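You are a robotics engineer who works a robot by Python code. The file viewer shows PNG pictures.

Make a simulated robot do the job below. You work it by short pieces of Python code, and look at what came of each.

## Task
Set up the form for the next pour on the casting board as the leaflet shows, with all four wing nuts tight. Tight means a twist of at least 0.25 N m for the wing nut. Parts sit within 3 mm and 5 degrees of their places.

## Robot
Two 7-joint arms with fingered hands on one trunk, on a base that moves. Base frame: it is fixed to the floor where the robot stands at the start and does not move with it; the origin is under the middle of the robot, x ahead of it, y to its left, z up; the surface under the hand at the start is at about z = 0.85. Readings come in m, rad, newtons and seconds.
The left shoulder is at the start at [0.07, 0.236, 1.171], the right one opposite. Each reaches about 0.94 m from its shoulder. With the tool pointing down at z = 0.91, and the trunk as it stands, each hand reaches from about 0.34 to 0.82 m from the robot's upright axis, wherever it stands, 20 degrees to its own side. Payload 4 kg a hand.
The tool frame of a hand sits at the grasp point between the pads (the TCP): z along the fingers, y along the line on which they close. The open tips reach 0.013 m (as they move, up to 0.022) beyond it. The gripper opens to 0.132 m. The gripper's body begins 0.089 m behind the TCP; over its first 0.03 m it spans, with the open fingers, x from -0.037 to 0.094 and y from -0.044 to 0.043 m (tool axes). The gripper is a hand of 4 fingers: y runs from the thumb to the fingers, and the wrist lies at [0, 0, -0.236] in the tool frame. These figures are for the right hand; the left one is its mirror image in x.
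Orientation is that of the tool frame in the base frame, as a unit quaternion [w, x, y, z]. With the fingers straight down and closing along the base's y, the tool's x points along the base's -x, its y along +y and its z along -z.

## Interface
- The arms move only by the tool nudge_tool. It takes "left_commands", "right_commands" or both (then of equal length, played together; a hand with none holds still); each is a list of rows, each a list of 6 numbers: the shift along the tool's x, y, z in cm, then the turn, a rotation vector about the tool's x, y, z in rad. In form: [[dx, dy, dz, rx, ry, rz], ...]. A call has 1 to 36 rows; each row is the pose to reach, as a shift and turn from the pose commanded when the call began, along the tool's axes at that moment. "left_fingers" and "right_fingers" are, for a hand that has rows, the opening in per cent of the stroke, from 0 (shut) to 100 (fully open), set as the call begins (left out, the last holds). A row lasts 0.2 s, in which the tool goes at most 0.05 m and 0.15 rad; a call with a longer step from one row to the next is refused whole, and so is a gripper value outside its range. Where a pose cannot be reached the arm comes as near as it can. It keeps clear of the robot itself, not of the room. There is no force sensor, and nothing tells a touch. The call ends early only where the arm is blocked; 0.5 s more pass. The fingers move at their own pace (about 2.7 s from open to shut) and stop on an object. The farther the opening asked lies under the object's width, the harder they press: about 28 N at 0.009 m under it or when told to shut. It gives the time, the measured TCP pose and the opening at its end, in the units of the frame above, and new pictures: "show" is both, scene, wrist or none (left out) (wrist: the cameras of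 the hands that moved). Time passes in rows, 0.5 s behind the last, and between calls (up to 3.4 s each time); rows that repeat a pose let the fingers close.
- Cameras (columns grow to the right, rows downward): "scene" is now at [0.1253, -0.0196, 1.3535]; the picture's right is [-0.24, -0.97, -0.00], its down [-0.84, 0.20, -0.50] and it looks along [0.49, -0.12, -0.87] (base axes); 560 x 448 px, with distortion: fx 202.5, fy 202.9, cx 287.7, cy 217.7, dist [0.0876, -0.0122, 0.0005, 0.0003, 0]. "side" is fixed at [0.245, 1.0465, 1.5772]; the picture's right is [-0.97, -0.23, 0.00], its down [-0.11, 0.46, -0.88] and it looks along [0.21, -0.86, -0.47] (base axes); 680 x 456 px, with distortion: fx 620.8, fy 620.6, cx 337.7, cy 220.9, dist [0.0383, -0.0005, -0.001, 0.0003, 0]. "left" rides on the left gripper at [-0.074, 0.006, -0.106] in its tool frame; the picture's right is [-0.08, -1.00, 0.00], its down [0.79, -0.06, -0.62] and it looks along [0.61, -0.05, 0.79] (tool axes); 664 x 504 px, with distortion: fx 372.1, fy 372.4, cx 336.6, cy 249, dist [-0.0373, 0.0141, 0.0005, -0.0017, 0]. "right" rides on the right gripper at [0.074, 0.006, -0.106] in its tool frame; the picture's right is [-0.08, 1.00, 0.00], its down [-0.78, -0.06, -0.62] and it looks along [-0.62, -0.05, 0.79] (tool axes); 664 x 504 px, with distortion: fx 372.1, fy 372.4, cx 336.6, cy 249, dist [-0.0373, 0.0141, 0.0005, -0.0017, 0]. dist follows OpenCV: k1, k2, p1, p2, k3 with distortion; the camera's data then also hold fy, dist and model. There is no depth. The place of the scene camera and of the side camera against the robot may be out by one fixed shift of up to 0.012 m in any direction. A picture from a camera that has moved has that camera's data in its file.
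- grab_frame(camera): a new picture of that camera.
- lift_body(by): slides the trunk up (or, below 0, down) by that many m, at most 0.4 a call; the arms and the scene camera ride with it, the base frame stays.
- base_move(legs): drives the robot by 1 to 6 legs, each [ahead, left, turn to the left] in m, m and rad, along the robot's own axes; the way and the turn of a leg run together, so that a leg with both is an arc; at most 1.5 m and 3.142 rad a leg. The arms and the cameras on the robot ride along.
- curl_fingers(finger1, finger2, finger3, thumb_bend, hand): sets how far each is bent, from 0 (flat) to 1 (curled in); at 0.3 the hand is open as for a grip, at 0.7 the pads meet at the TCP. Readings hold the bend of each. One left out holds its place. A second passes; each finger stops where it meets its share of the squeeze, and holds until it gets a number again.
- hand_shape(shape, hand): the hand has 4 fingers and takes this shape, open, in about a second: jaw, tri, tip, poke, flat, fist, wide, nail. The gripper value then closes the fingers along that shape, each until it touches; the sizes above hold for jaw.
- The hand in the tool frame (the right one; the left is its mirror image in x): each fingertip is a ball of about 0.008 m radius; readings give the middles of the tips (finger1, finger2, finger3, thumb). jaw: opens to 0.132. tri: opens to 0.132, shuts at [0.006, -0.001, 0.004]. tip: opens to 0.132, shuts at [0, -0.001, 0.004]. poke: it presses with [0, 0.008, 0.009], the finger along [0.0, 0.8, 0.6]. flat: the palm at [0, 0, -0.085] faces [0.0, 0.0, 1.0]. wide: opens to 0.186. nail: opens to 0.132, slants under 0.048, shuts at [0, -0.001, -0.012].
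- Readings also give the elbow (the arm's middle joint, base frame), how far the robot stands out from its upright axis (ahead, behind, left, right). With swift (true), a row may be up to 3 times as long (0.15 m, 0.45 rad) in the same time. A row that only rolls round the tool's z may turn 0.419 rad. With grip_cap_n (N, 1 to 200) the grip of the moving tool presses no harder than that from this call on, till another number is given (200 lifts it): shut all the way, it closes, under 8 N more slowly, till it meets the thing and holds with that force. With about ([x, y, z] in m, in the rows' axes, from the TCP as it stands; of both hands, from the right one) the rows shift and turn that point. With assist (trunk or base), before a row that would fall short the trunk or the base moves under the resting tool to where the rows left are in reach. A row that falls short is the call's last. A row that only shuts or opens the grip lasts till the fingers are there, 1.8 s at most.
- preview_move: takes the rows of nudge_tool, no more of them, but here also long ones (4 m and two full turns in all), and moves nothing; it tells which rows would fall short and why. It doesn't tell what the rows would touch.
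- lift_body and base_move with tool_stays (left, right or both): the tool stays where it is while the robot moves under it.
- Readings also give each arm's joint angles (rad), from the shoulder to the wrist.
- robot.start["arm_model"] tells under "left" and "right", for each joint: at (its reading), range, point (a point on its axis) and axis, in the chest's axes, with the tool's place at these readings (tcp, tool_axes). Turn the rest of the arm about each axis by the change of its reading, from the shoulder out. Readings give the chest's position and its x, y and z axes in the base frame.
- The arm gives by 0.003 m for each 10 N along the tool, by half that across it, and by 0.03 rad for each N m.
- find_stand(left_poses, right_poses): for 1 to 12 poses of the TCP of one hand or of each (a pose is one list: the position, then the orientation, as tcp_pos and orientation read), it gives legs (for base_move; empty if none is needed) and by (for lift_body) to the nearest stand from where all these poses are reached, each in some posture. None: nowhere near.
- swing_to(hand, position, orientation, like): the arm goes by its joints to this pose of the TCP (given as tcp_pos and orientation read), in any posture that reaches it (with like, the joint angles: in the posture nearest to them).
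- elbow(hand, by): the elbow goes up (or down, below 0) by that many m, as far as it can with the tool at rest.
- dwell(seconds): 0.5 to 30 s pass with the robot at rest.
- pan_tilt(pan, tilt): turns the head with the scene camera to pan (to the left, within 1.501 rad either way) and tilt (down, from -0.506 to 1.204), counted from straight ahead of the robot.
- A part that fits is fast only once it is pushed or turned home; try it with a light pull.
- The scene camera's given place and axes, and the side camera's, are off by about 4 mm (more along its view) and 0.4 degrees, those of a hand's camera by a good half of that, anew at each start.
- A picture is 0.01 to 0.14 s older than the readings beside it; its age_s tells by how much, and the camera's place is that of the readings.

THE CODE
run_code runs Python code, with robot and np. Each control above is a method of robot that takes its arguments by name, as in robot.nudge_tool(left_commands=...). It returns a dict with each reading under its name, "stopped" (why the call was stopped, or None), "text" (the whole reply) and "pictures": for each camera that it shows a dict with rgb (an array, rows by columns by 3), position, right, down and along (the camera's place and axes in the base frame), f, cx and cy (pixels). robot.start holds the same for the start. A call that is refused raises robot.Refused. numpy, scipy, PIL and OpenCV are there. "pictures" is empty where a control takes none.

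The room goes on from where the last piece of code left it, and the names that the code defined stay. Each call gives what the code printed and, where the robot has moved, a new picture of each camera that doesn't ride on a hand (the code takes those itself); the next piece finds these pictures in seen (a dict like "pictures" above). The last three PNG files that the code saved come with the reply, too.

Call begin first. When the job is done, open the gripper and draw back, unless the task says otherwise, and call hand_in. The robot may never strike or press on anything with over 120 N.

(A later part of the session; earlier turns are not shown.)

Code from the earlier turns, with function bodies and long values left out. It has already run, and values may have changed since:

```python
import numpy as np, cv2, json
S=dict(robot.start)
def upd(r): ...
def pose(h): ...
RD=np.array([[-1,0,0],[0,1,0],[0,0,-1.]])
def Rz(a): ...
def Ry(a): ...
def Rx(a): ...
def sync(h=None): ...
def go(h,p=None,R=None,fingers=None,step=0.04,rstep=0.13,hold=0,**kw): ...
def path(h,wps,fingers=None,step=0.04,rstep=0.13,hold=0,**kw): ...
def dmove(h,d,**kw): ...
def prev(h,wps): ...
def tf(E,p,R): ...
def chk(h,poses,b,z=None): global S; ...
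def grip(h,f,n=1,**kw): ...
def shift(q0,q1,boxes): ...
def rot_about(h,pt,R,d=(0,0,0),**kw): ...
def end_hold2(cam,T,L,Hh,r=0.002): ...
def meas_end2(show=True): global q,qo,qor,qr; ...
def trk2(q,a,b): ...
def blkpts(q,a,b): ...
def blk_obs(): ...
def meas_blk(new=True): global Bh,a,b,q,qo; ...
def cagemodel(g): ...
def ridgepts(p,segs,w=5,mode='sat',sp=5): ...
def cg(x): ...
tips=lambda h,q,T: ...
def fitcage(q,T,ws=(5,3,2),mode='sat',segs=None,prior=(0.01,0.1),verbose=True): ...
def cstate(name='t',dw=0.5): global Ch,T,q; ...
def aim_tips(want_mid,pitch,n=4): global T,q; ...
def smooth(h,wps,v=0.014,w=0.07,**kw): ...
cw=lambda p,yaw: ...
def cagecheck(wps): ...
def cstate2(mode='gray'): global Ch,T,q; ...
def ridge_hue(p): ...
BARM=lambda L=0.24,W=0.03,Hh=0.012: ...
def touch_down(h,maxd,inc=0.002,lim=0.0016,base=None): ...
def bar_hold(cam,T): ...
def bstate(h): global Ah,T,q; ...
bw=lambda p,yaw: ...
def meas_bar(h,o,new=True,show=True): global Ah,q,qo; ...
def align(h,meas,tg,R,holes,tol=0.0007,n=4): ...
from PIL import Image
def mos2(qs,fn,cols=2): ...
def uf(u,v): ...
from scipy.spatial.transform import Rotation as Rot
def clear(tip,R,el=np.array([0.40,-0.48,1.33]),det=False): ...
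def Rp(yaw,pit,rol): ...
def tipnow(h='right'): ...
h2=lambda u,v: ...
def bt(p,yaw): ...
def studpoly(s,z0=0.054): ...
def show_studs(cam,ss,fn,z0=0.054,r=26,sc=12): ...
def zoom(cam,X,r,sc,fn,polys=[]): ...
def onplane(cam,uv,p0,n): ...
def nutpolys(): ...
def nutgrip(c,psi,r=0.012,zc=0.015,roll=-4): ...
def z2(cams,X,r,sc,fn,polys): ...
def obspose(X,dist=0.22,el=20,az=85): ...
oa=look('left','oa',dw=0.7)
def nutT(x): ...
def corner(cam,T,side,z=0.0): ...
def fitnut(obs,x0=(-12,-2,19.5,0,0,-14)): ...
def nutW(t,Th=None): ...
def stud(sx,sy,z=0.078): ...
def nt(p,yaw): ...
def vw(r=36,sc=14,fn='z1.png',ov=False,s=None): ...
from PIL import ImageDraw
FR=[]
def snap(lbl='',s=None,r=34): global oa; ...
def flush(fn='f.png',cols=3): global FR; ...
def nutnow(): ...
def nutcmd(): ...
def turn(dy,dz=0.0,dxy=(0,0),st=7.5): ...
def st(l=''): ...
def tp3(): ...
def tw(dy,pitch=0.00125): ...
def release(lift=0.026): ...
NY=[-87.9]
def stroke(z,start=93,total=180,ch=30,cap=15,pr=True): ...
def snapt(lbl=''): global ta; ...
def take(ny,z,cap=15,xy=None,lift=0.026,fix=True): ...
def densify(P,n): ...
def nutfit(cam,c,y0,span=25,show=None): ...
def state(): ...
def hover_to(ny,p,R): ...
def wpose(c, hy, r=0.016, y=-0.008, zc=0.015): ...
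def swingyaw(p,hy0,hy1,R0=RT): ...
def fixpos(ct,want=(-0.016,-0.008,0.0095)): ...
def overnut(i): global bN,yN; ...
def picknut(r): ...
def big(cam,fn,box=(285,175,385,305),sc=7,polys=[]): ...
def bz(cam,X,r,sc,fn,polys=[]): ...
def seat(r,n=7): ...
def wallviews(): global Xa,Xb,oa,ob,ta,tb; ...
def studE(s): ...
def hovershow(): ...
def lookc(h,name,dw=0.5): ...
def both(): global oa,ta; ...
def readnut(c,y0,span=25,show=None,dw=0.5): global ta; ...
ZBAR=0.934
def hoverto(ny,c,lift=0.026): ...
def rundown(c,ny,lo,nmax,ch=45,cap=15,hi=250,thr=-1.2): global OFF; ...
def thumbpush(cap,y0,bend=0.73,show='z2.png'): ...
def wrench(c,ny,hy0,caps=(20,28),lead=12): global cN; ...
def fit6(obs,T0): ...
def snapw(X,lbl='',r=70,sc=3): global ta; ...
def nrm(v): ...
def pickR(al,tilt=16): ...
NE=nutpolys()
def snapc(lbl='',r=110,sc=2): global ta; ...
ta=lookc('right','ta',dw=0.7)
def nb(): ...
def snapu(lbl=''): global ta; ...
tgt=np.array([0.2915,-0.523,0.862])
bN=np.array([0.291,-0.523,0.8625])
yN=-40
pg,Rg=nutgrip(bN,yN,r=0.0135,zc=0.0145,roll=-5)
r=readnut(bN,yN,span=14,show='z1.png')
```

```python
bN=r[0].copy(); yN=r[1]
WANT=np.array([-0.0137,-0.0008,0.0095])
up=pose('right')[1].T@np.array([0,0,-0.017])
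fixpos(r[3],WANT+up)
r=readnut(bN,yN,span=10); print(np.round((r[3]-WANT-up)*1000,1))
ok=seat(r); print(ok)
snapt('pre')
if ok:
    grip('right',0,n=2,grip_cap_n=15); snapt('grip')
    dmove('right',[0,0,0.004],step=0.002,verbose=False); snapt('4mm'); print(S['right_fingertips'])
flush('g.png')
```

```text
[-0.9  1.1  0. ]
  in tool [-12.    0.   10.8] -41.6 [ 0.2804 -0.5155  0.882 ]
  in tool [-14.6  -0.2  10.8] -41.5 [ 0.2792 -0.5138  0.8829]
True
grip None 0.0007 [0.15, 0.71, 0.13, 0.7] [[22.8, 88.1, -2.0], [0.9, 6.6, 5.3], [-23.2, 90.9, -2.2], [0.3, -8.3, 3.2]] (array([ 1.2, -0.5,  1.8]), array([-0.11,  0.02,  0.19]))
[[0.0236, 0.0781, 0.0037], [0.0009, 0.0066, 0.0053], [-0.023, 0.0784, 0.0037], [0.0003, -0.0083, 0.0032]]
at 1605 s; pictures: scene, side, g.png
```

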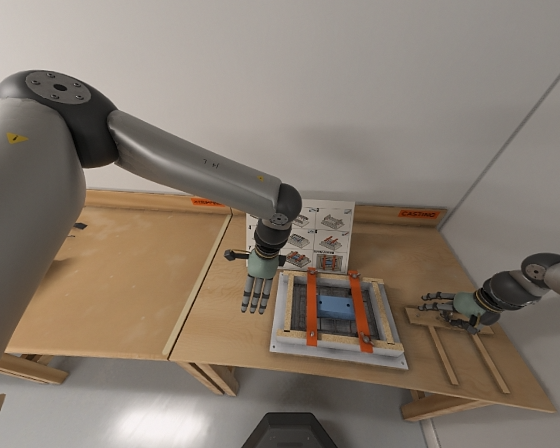

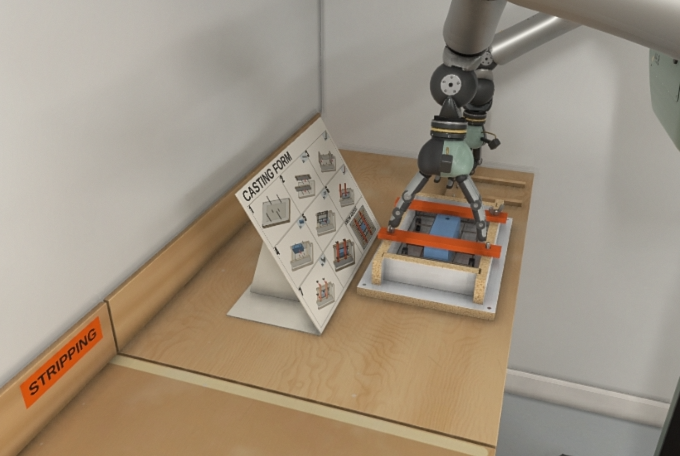

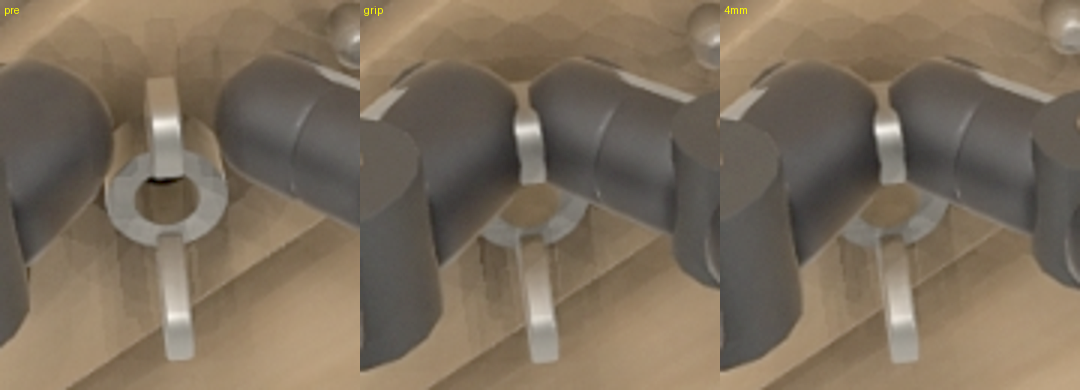

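```python
dmove('right',[0,0,0.012],step=0.004,verbose=False); snapt('16')
dmove('right',[0,0,0.03],step=0.008,verbose=False)
Nh=nutT(np.array([-14.5,-0.9,19.8,-5.5,0.0,0]))
s1=stud(-1,1)+np.array([0.0,0,0])
pO,RO=obspose(s1,0.225,20,az=80); print(pO,s1)
sync('left')
print(prev('left',[(pO+np.array([0.02,0.02,0.04]),RO),(pO,RO)])['text'][:300])
chk('right',[nt(s1,y) for y in (175,90,0,-45)],(-0.15,0,0))
path('left',[(pO+np.array([0.02,0.02,0.04]),RO),(pO,RO)])
snapt('wait'); flush('g.png')
```

```text
[0.2219 0.0306 0.972 ] [ 0.2102 -0.0633  0.946 ]
every row is in reach
left fingertips at the last pose, as now bent (base frame): [[0.154, 0.067, 0.954], [0.149, 0.048, 0.966], [0.144, 0.029, 0.978], [0.295, 0.01, 0.967]]
every row is in reach
left fingertips at the last pose, as now bent (base frame): [[0.154, 0.067, 0.954], [0.149, 0.048, 0.966], [0.144, 0.029, 0.978], [0.295, 0.01, 0.967]]
(-0.15, 0, 0) [(0.28, 2.0, -1.3), (0.29, 2.0, 0.1), (0.29, 2.2, 1.7), (0.25, 2.2, 2.5)] [-0.34, -0.37, -0.39, -0.37]
left at [0.2231, 0.0321, 0.9682] err [ 1.2  1.5 -3.8] [ 0.23 -0.09  0.15] w 0.1321 t 1610.8
at 1611 s; pictures: scene, side, g.png
```

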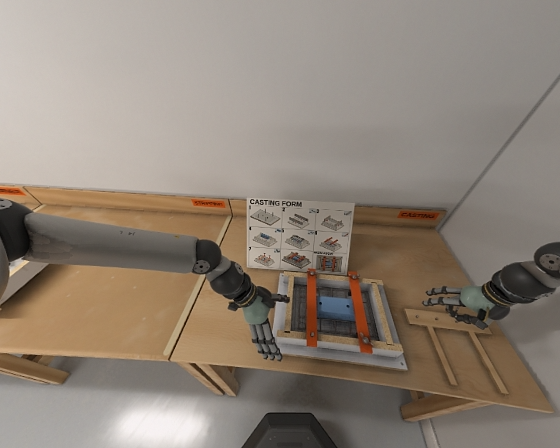

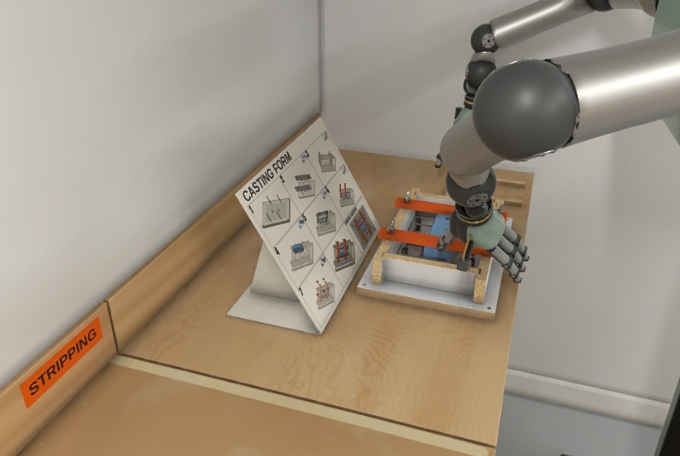

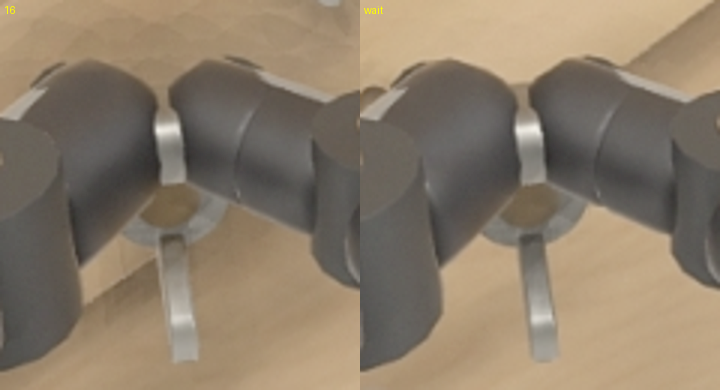

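```python
import inspect
print(pose('right'),pose('left'))
```

```text
(array([ 0.2793, -0.5132,  0.9289]), array([[-0.7682,  0.6379,  0.0554],
       [ 0.6403,  0.7654,  0.065 ],
       [-0.001 ,  0.0854, -0.9963]])) (array([0.2232, 0.032 , 0.9686]), array([[-0.2109, -0.9688, -0.13  ],
       [-0.8237,  0.2478, -0.5099],
       [ 0.5263, -0.0005, -0.8503]]))
at 1611 s; pictures: none, as the robot has not moved
```

```python
smooth('right',[nt((0.30,-0.47,0.98),20),nt((0.29,-0.36,1.0),100),nt((0.25,-0.2,1.0),175),nt(s1+[0,-0.03,0.04],175),nt(s1+[0,0,0.013],175)],v=0.02,w=0.11)
both(); dmove('right',-(nutW(ta)[0]-(s1+[0,0,0.012]))); both(); OREF=oa; hovershow()
```

```text
right at [0.2251, -0.0632, 0.9811] err [0.3 0.4 2.3] [0.23 0.21 0.05] w 0.0006 t 1622.0
right at [0.2262, -0.0636, 0.9773] err [2.  0.8 1.9] [0.23 0.21 0.05] w 0.0006 t 1623.7
[ 1.2 -0.3 11.2] [1.627, 0.236, -2.025, 2.037, -1.239, -0.119, -1.283]
at 1625 s; pictures: scene, side, z1.png, z2.png
```

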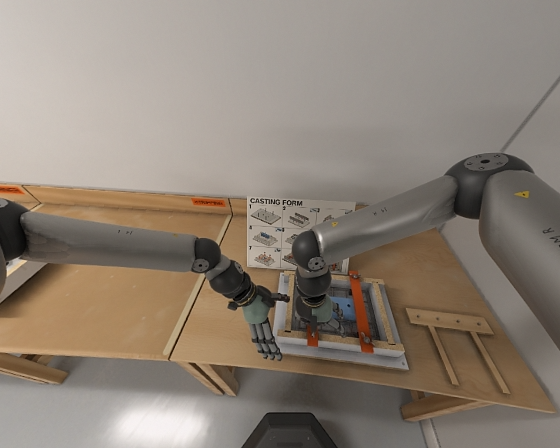

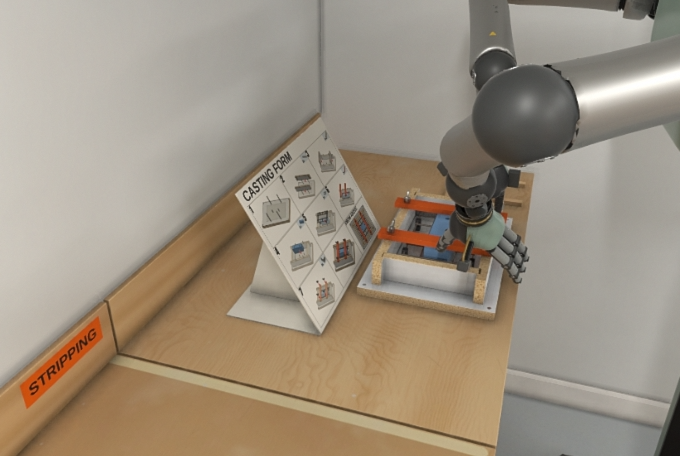

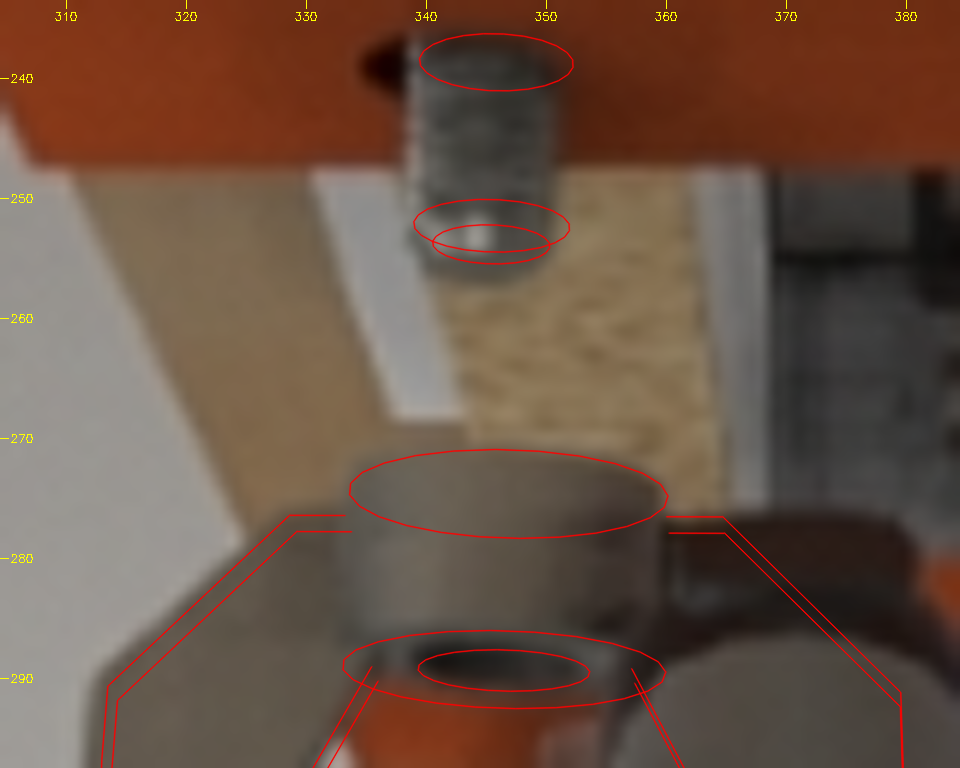

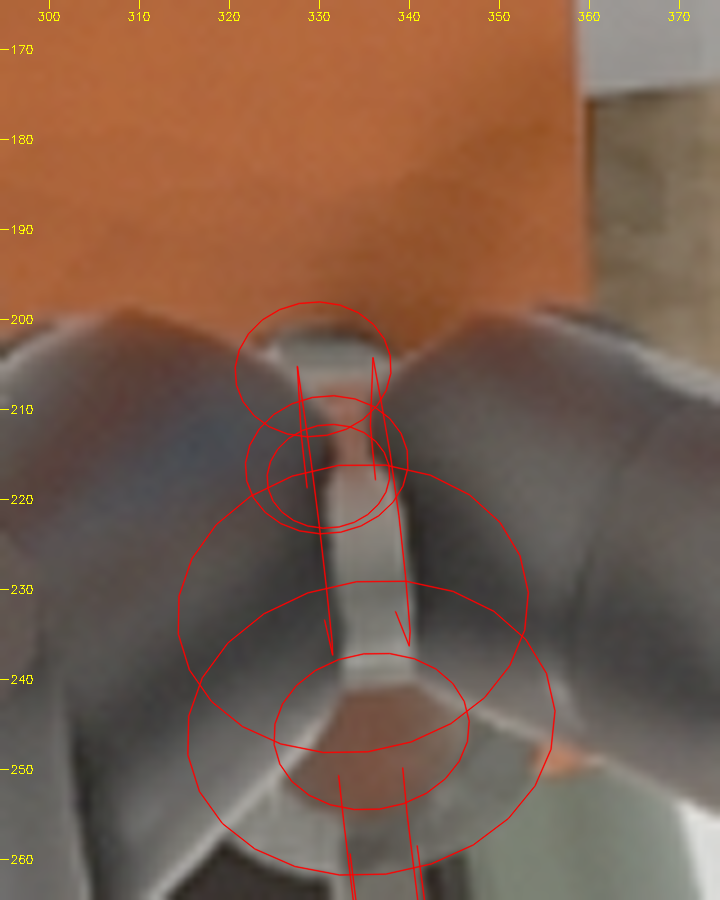

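```python
print(np.round(pose('right')[1],2))
dmove('right',[-0.014,0,0.003]); both()
print(np.round((nutW(ta)[0]-s1)*1000,1))
big(ta,'z2.png',box=(290,150,380,270),sc=8,polys=tf(NE,*nutW(ta))+studE(s1))
zoom(oa,s1+np.array([-0.005,0,0.006]),50,9,'z1.png',tf(NE,*nutW(ta))+studE(s1))
```

```text
[[ 1.   -0.09 -0.01]
 [-0.09 -0.99 -0.09]
 [-0.    0.09 -1.  ]]
right at [0.2113, -0.0639, 0.98] err [1.1 0.5 1.6] [0.23 0.1  0.06] w 0.0006 t 1625.5
[-14.   -0.2  15. ]
at 1627 s; pictures: scene, side, z2.png, z1.png
```

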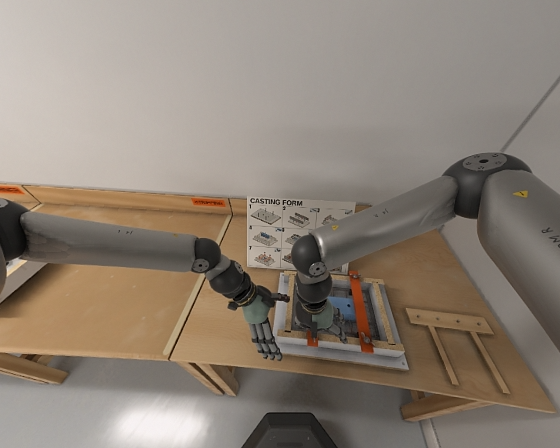

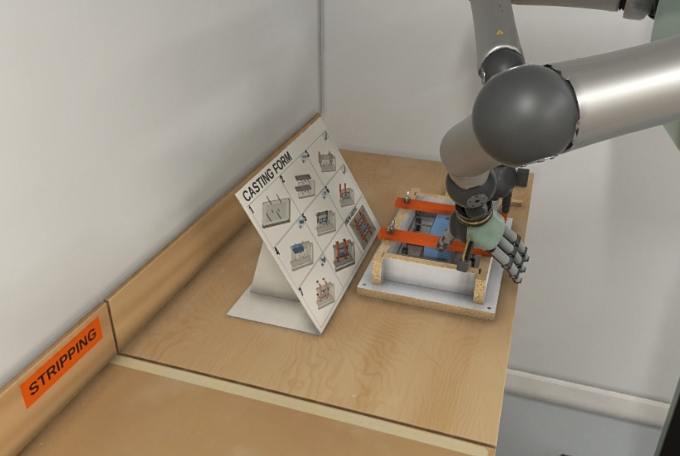

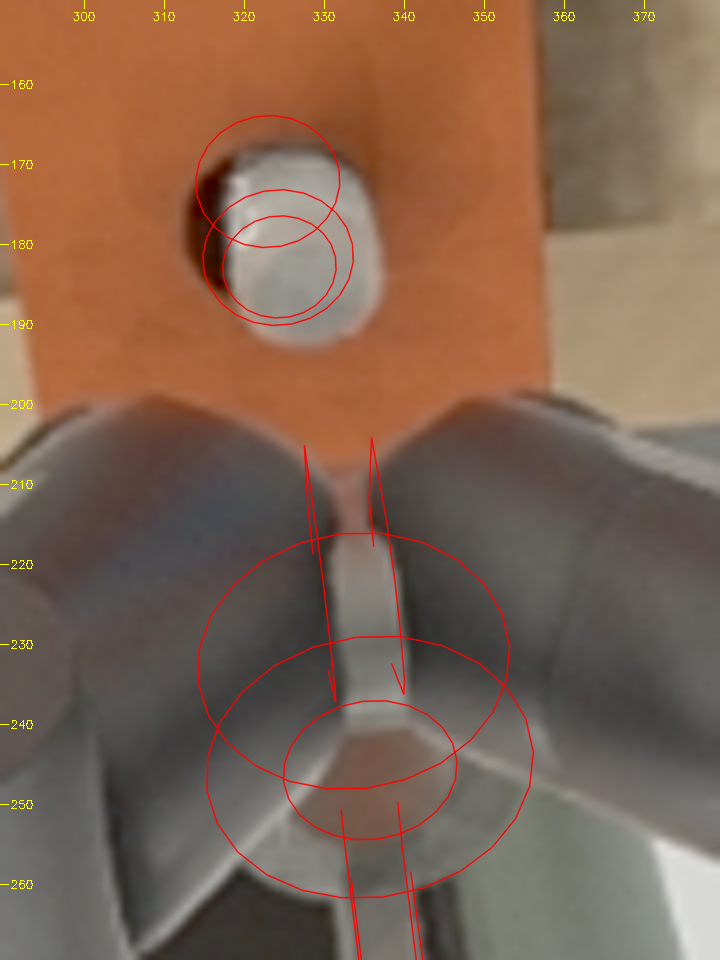

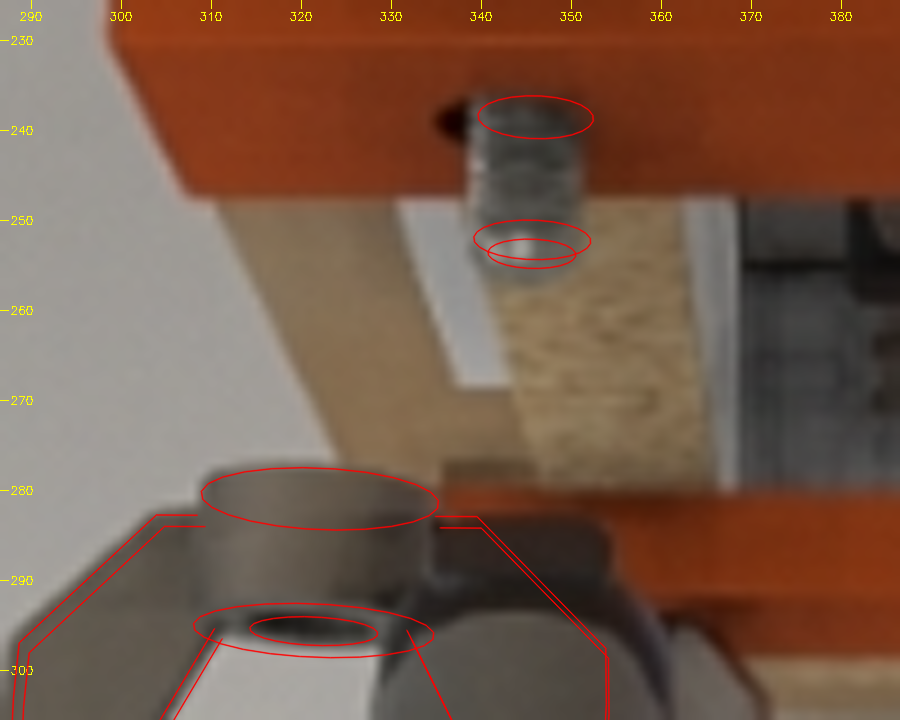

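```python
s1=np.array([0.2102,-0.0648,0.946])
dmove('right',-(nutW(ta)[0]-(s1+[0,0,0.010])),verbose=False); both()
print(np.round((nutW(ta)[0]-s1)*1000,1))
dmove('right',-(nutW(ta)[0]-(s1+[0,0,0.0045]))*np.array([0.7,0.7,1]),verbose=False); both(); OREF=oa; hovershow()
```

```text
[0.9 1.  9.9]
[ 1.5 -1.5  5.3] [1.618, 0.232, -2.051, 2.023, -1.215, -0.134, -1.295]
at 1630 s; pictures: scene, side, z1.png, z2.png
```

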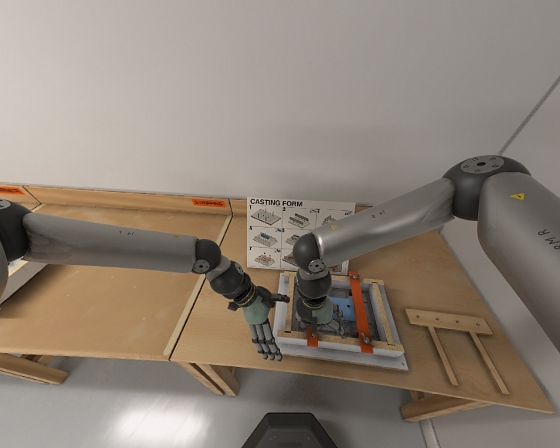

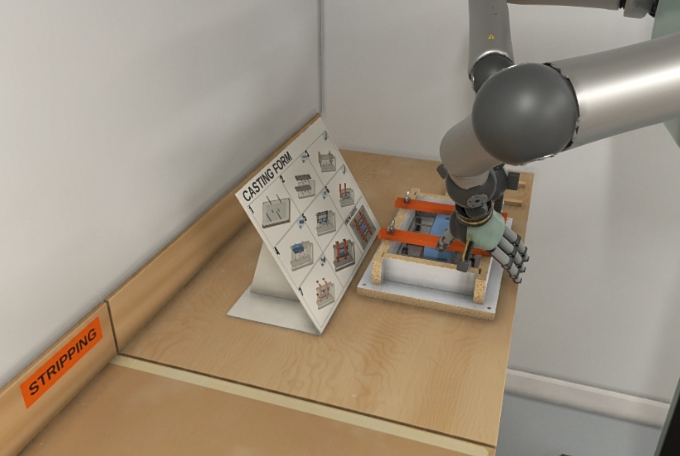

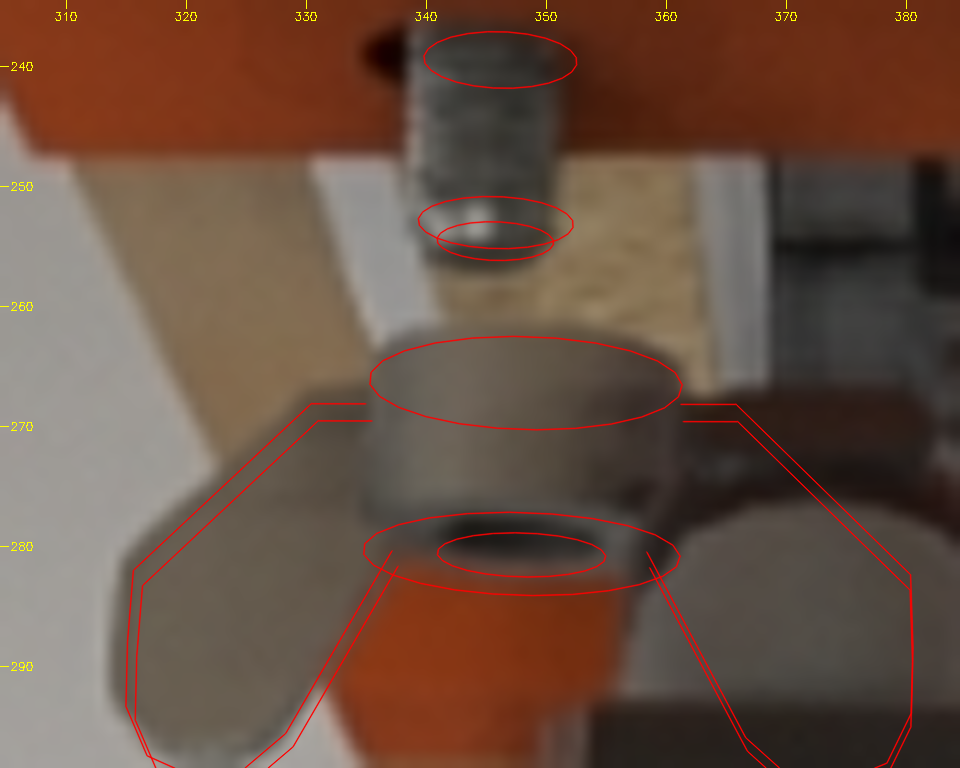

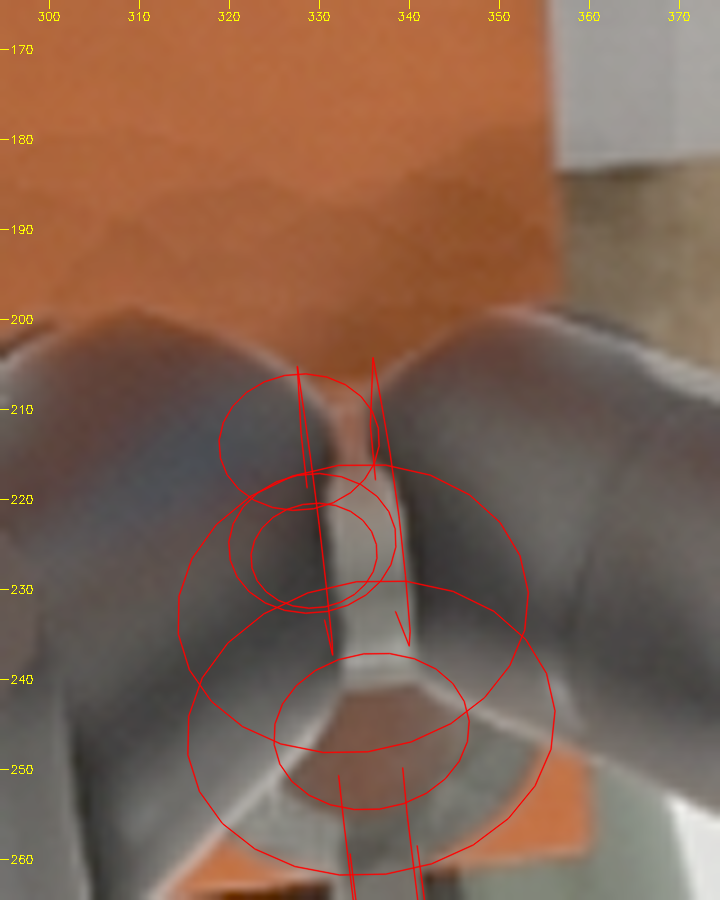

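```python
dmove('right',[-0.0012,0.0010,-0.001],verbose=False); both(); OREF=oa; hovershow(); st()
```

```text
[-0.1 -0.3  3.9] [1.616, 0.229, -2.051, 2.023, -1.215, -0.136, -1.292]
 [-0.1  0.   4.2] [-2.3 -0.4  1.2] [[0.9, 6.6, 5.3], [-23.0, 78.4, 3.7], [0.3, -8.3, 3.2]] -1.292 None
at 1632 s; pictures: scene, side, z1.png, z2.png
```

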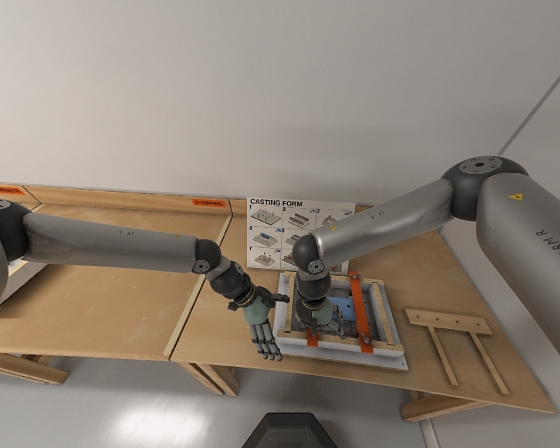

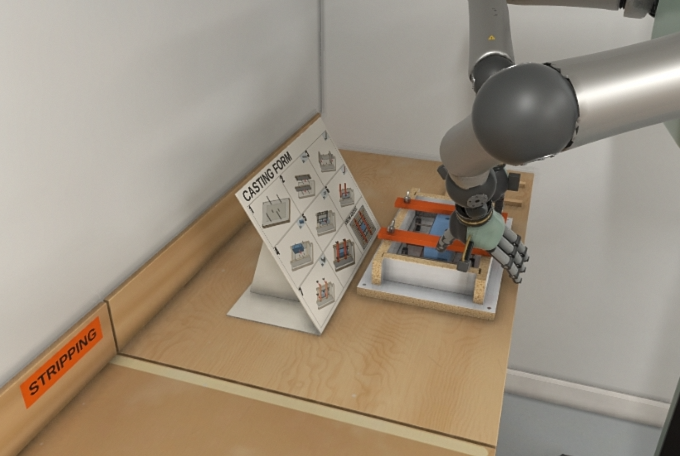

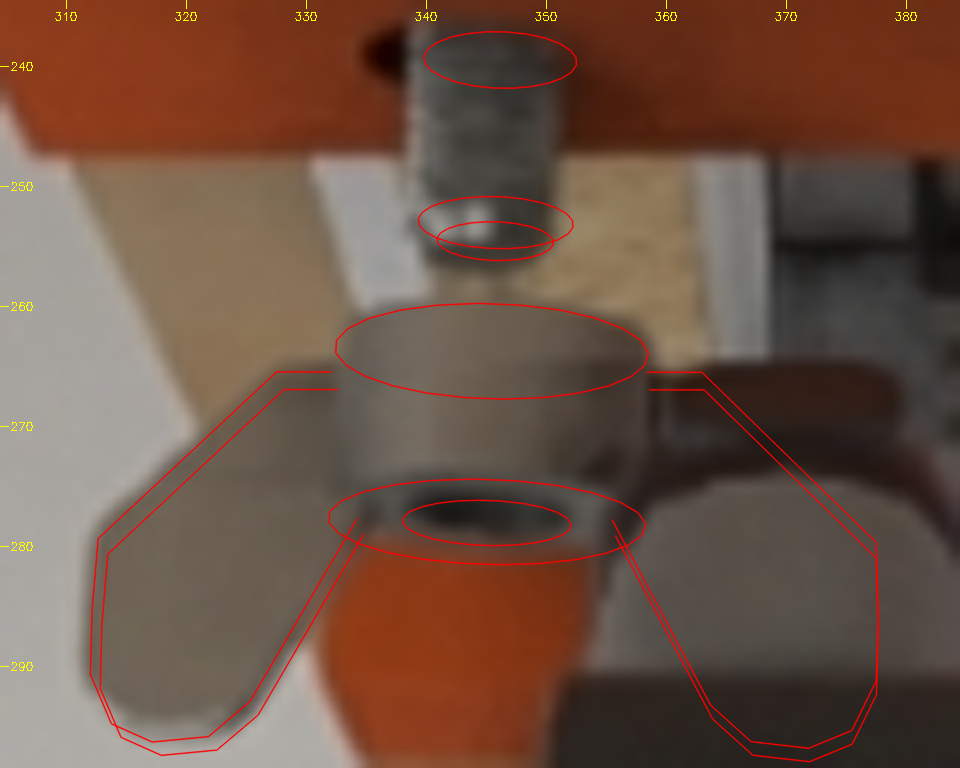

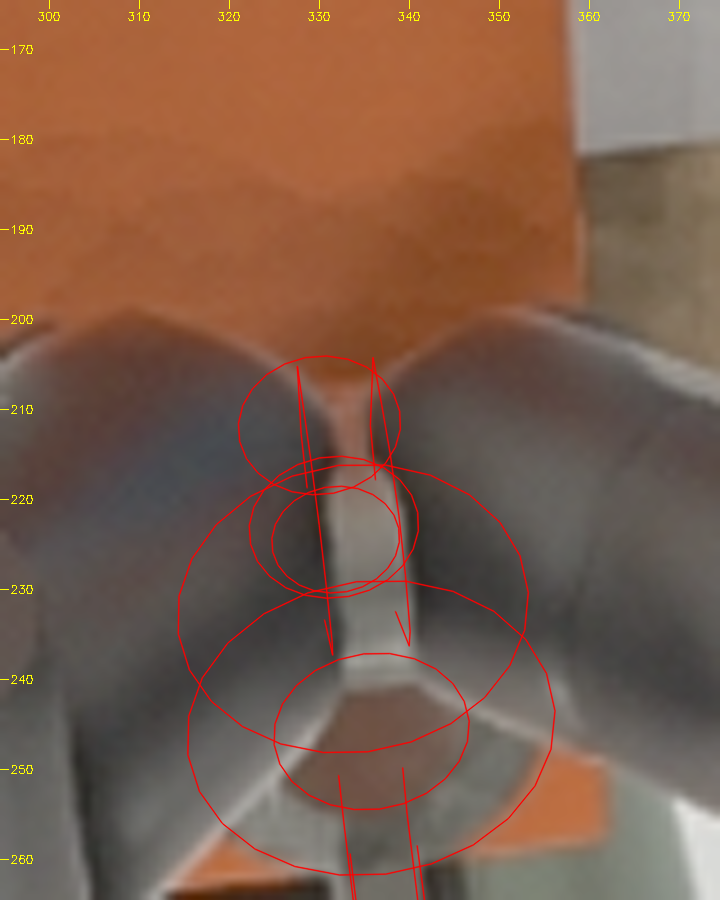

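```python
FR=[]; snap('0'); st('0')
for k in range(5):
    dmove('right',[-0.0001,0,-0.0013],verbose=False); snap(str(k+1)); st(str(k+1))
flush()
```

```text
0 [-0.1  0.   4.2] [-2.3 -0.4  1.2] [[0.9, 6.6, 5.3], [-23.0, 78.4, 3.7], [0.3, -8.3, 3.2]] -1.292 None
1 [-0.7  0.3  3.1] [-2.4 -0.4 -0.1] [[0.9, 6.6, 5.3], [-23.0, 78.4, 3.7], [0.3, -8.3, 3.2]] -1.288 None
2 [-1.8 -0.7  2.2] [-2.5 -0.4 -1.4] [[0.9, 6.6, 5.3], [-23.0, 78.4, 3.7], [0.3, -8.3, 3.2]] -1.288 None
3 [-0.3  0.7  1.3] [-2.6 -0.4 -2.7] [[0.9, 6.6, 5.3], [-23.0, 78.4, 3.7], [0.3, -8.3, 3.2]] -1.29 None
4 [-1.3 -0.8 -0.9] [-2.7 -0.4 -4. ] [[0.9, 6.6, 5.3], [-23.0, 78.4, 3.7], [0.3, -8.3, 3.2]] -1.292 None
5 [-1.2 -0.4 -4.1] [-2.8 -0.4 -5.3] [[0.9, 6.6, 5.3], [-23.0, 78.4, 3.7], [0.3, -8.3, 3.2]] -1.295 None
at 1637 s; pictures: scene, side, f.png
```

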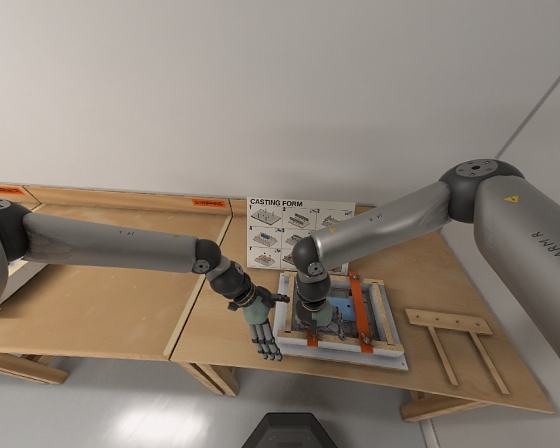

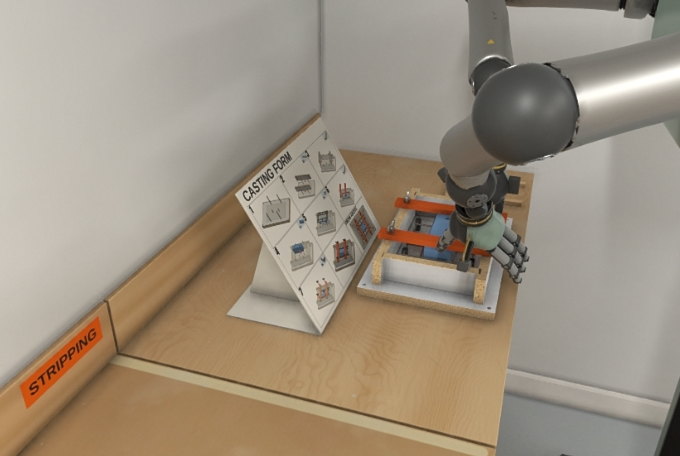

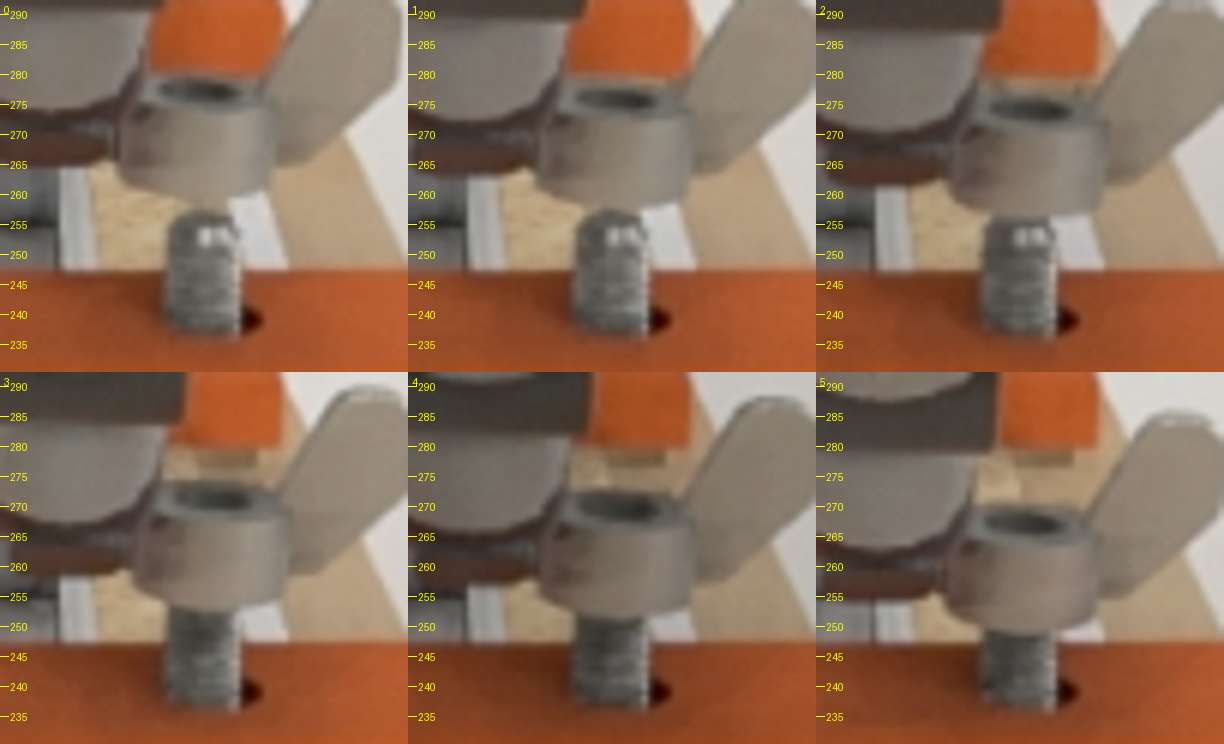

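```python
FR=[]
for k in range(3):
    dmove('right',[0.0002,0,-0.0012],verbose=False); snap(str(k+6)); st(str(k+6))
flush()
```

```text
6 [-2.  -1.1 -4. ] [-2.6 -0.4 -6.5] [[0.9, 6.6, 5.3], [-23.0, 78.4, 3.7], [0.3, -8.3, 3.2]] -1.297 None
7 [-1.9  0.6 -4.7] [-2.4 -0.4 -7.7] [[0.9, 6.6, 5.3], [-23.0, 78.4, 3.7], [0.3, -8.3, 3.2]] -1.297 None
8 [-0.8 -0.2 -6.9] [-2.2 -0.4 -8.9] [[0.9, 6.6, 5.3], [-23.0, 78.4, 3.7], [-0.1, -8.4, 2.9]] -1.3 None
at 1640 s; pictures: scene, side, f.png
```

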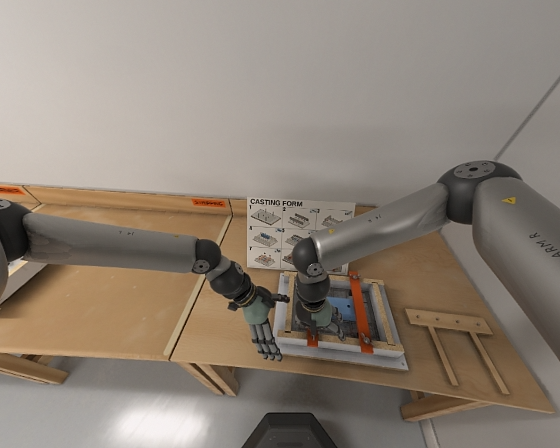

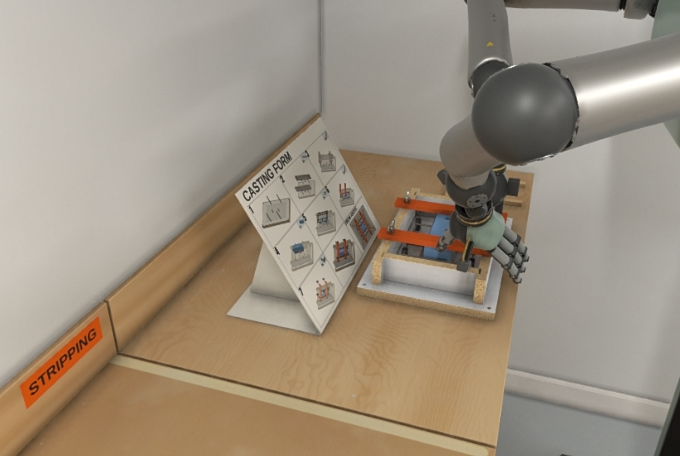

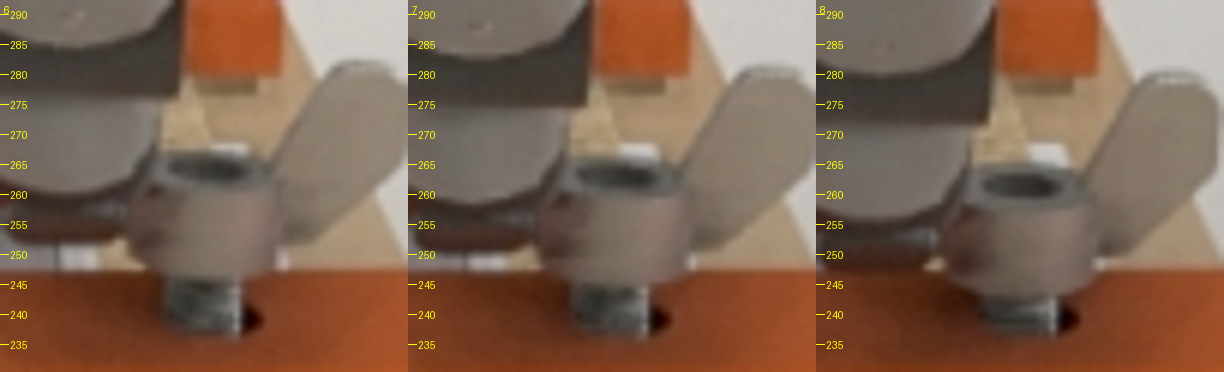

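```python
FR=[]
turn(-45,-0.0005); snap('t45'); st('t45')
turn(-45,-0.0005); snap('t90'); st('t90')
release(); snap('rel')
r=readnut(np.r_[s1[:2],0.9388],88,show='z2.png'); print(r)
flush()
```

```text
t45 [-1.7  0.6 -6.3] [-2.2 -0.4 -9.4] [[-0.2, 6.1, 3.3], [-23.0, 78.4, 3.7], [-0.1, -8.4, 2.9]] -0.607 None
t90 [-1.3 -1.  -6.9] [-2.2 -0.4 -9.9] [[-0.2, 6.1, 3.3], [-23.0, 78.4, 3.7], [-0.1, -8.4, 2.9]] 0.126 None
(array([ 0.2097, -0.0636,  0.9388]), np.float64(88.21267226271345), np.float64(5.756890476206127), array([-0.0184, -0.002 ,  0.0364]))
at 1648 s; pictures: scene, side, z2.png, f.png
```

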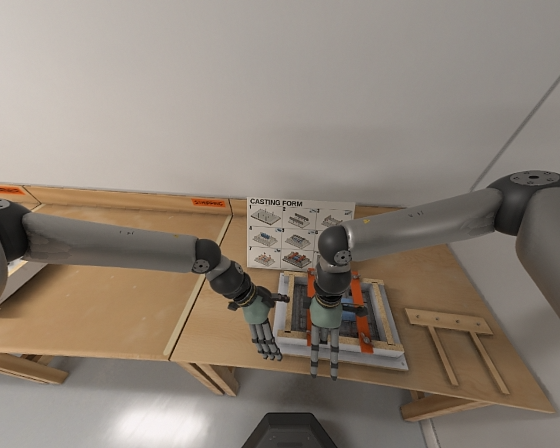

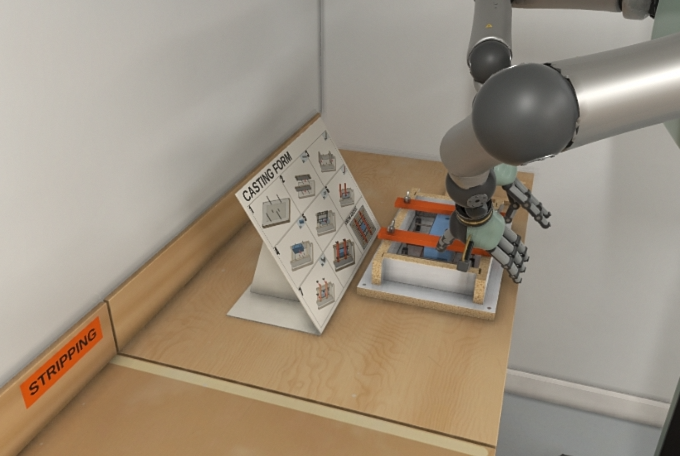

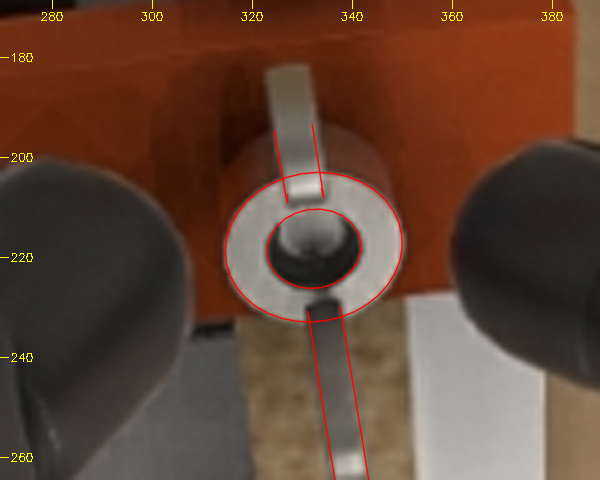

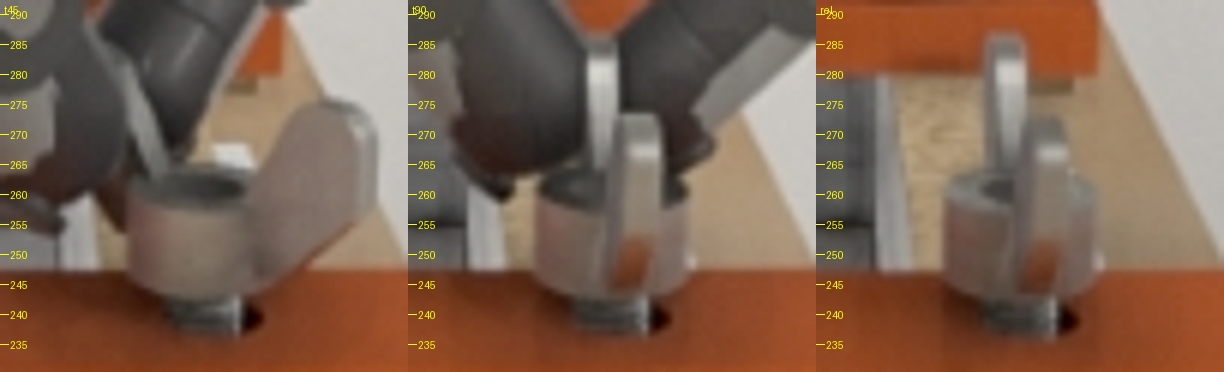

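```python
dmove('left',[0,0.035,0.015],verbose=False); OREF=lookc('left','oa',dw=0.5); snap('start')
upd(robot.hand_shape(shape='jaw',hand='right')); upd(robot.nudge_tool(right_commands=[[0]*6]*2,right_fingers=14,grip_cap_n=15))
Nh=nutT(np.array([-12.3,-0.8,19.0,-4.0,0.0,-13])); OFF=nutcmd()[0]-nutnow()[0]; NY[0]=Rot.from_matrix(nutcmd()[1]).as_euler('xyz',degrees=True)[2]
print(OFF,NY)
cN=np.array([0.2097,-0.0638,ZBAR+0.0045]); ny,hit=rundown(cN,r[1],-25,3,ch=60,hi=230); print(ny,hit,S['right_joint angles'],S['right_elbow'] if 'right_elbow' in S else '')
snap('3'); flush()
```

```text
[-0.0009  0.0024 -0.0023] [np.float64(72.00430352748292)]
stroke 0 start 88 (seen 88) e [-0.2  1.   0.8] -> hand -25 nut -28 sc 4.7 z 0.9381 [-6.2, -6.5, -7.7] 
stroke 1 start 152 (seen 152) e [-1.6  3.4  1.1] -> hand -25 nut -25 sc 4.2 z 0.9375 [-4.3, -4.7, -4.7, -5.1] 
stroke 2 start 155 (seen 155) e [1.6 1.2 0.6] -> hand -25 nut -25 sc 4.3 z 0.9369 [-4.1, -4.1, -6.1, -4.9] 
-25.00933403694421 False [1.539, 0.412, -1.943, 2.204, -1.206, -0.281, 1.953] [0.2517, -0.347, 1.3815]
at 1706 s; pictures: scene, side, f.png
```

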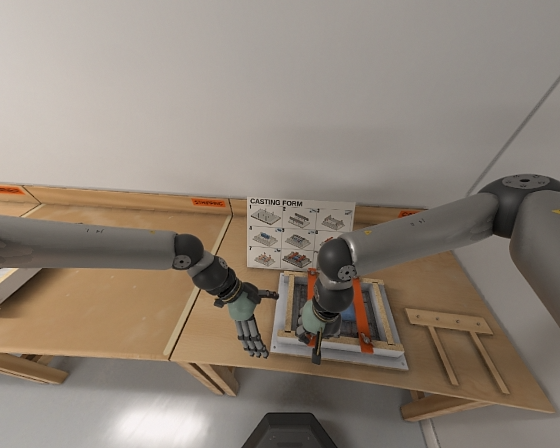

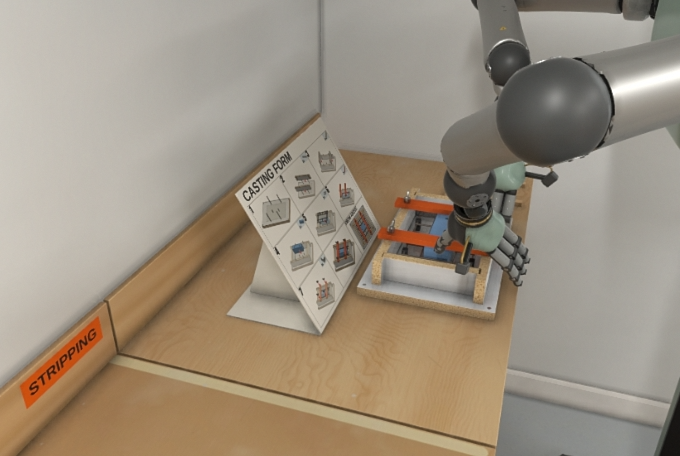

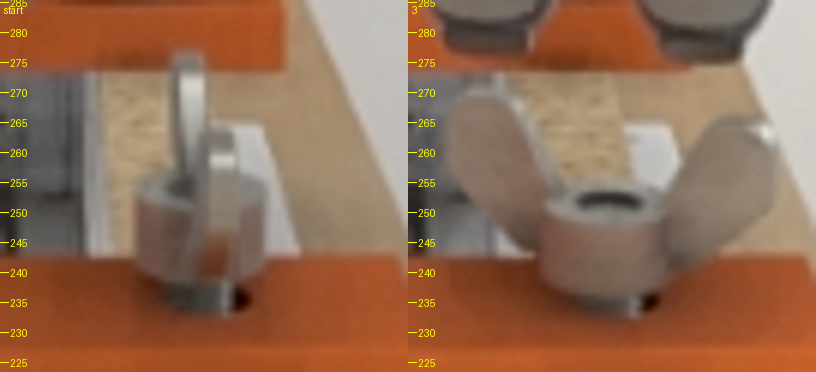

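```python
ny,hit=rundown(cN,ny,-25,3,ch=45,hi=230); print(ny,hit)
snap('6'); flush()
```

```text
stroke 0 start 155 (seen 155) e [-0.1 -0.3  1.2] -> hand -25 nut -24 sc 4.4 z 0.9362 [-3.5, -3.5, -5.5, -5.5, -5.5] 
stroke 1 start 156 (seen 156) e [0.1 1.2 0.1] -> hand -24 nut -22 sc 4.2 z 0.9356 [-4.1, -3.8, -4.2, -3.7, -5.2] 
stroke 2 start 158 (seen 158) e [-0.3  0.6  1.6] -> hand -25 nut -24 sc 4.4 z 0.9350 [-4.3, -5.9, -5.9, -5.9, -5.9, -5.9] 
-23.545749711750993 False
at 1763 s; pictures: scene, side, f.png
```

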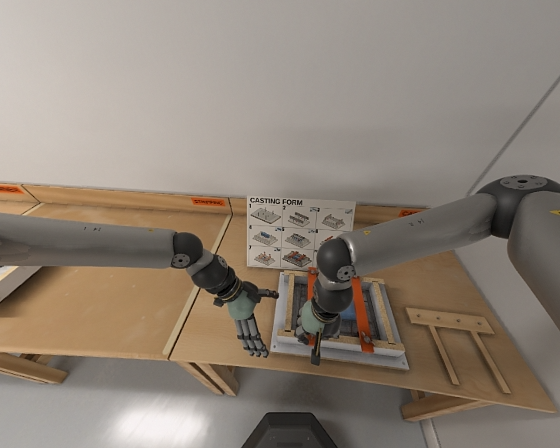

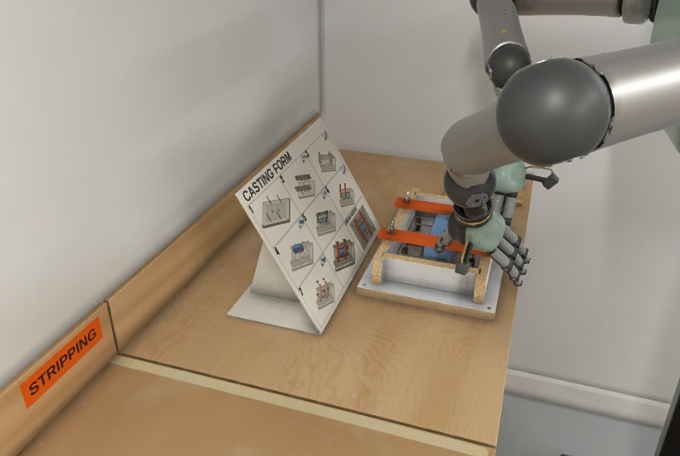

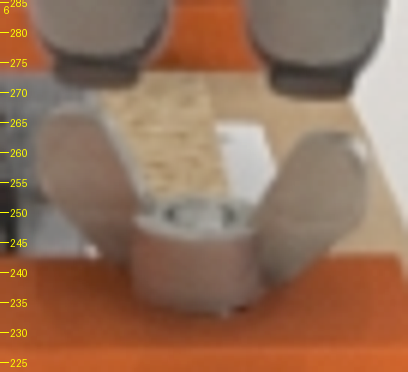

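```python
ny,hit=rundown(cN,ny,-25,4,ch=30,hi=230); print(ny,hit,NY)
snap('seat'); flush()
```

```text
stroke 0 start 156 (seen 157) e [-0.8 -1.3  1. ] -> hand -25 nut -25 sc 4.0 z 0.9344 [-4.8, -5.0, -4.7, -4.7, -3.9, -3.9, -3.9, -3.9] 
stroke 1 start 155 (seen 155) e [ 0.3 -0.8  0.9] -> hand -25 nut -19 sc 3.8 z 0.9337 [-4.4, -4.4, -4.0, -4.8, -3.7, -4.3, -3.6] 
stroke 2 start 161 (seen 161) e [-0.4 -0.2  1.5] -> hand 71 nut 88 sc 5.3 z 0.9334 [-4.0, -4.0, -2.4, 0.2] 
88.03837691070274 True [np.float64(70.66048453927084)]
at 1820 s; pictures: scene, side, f.png
```

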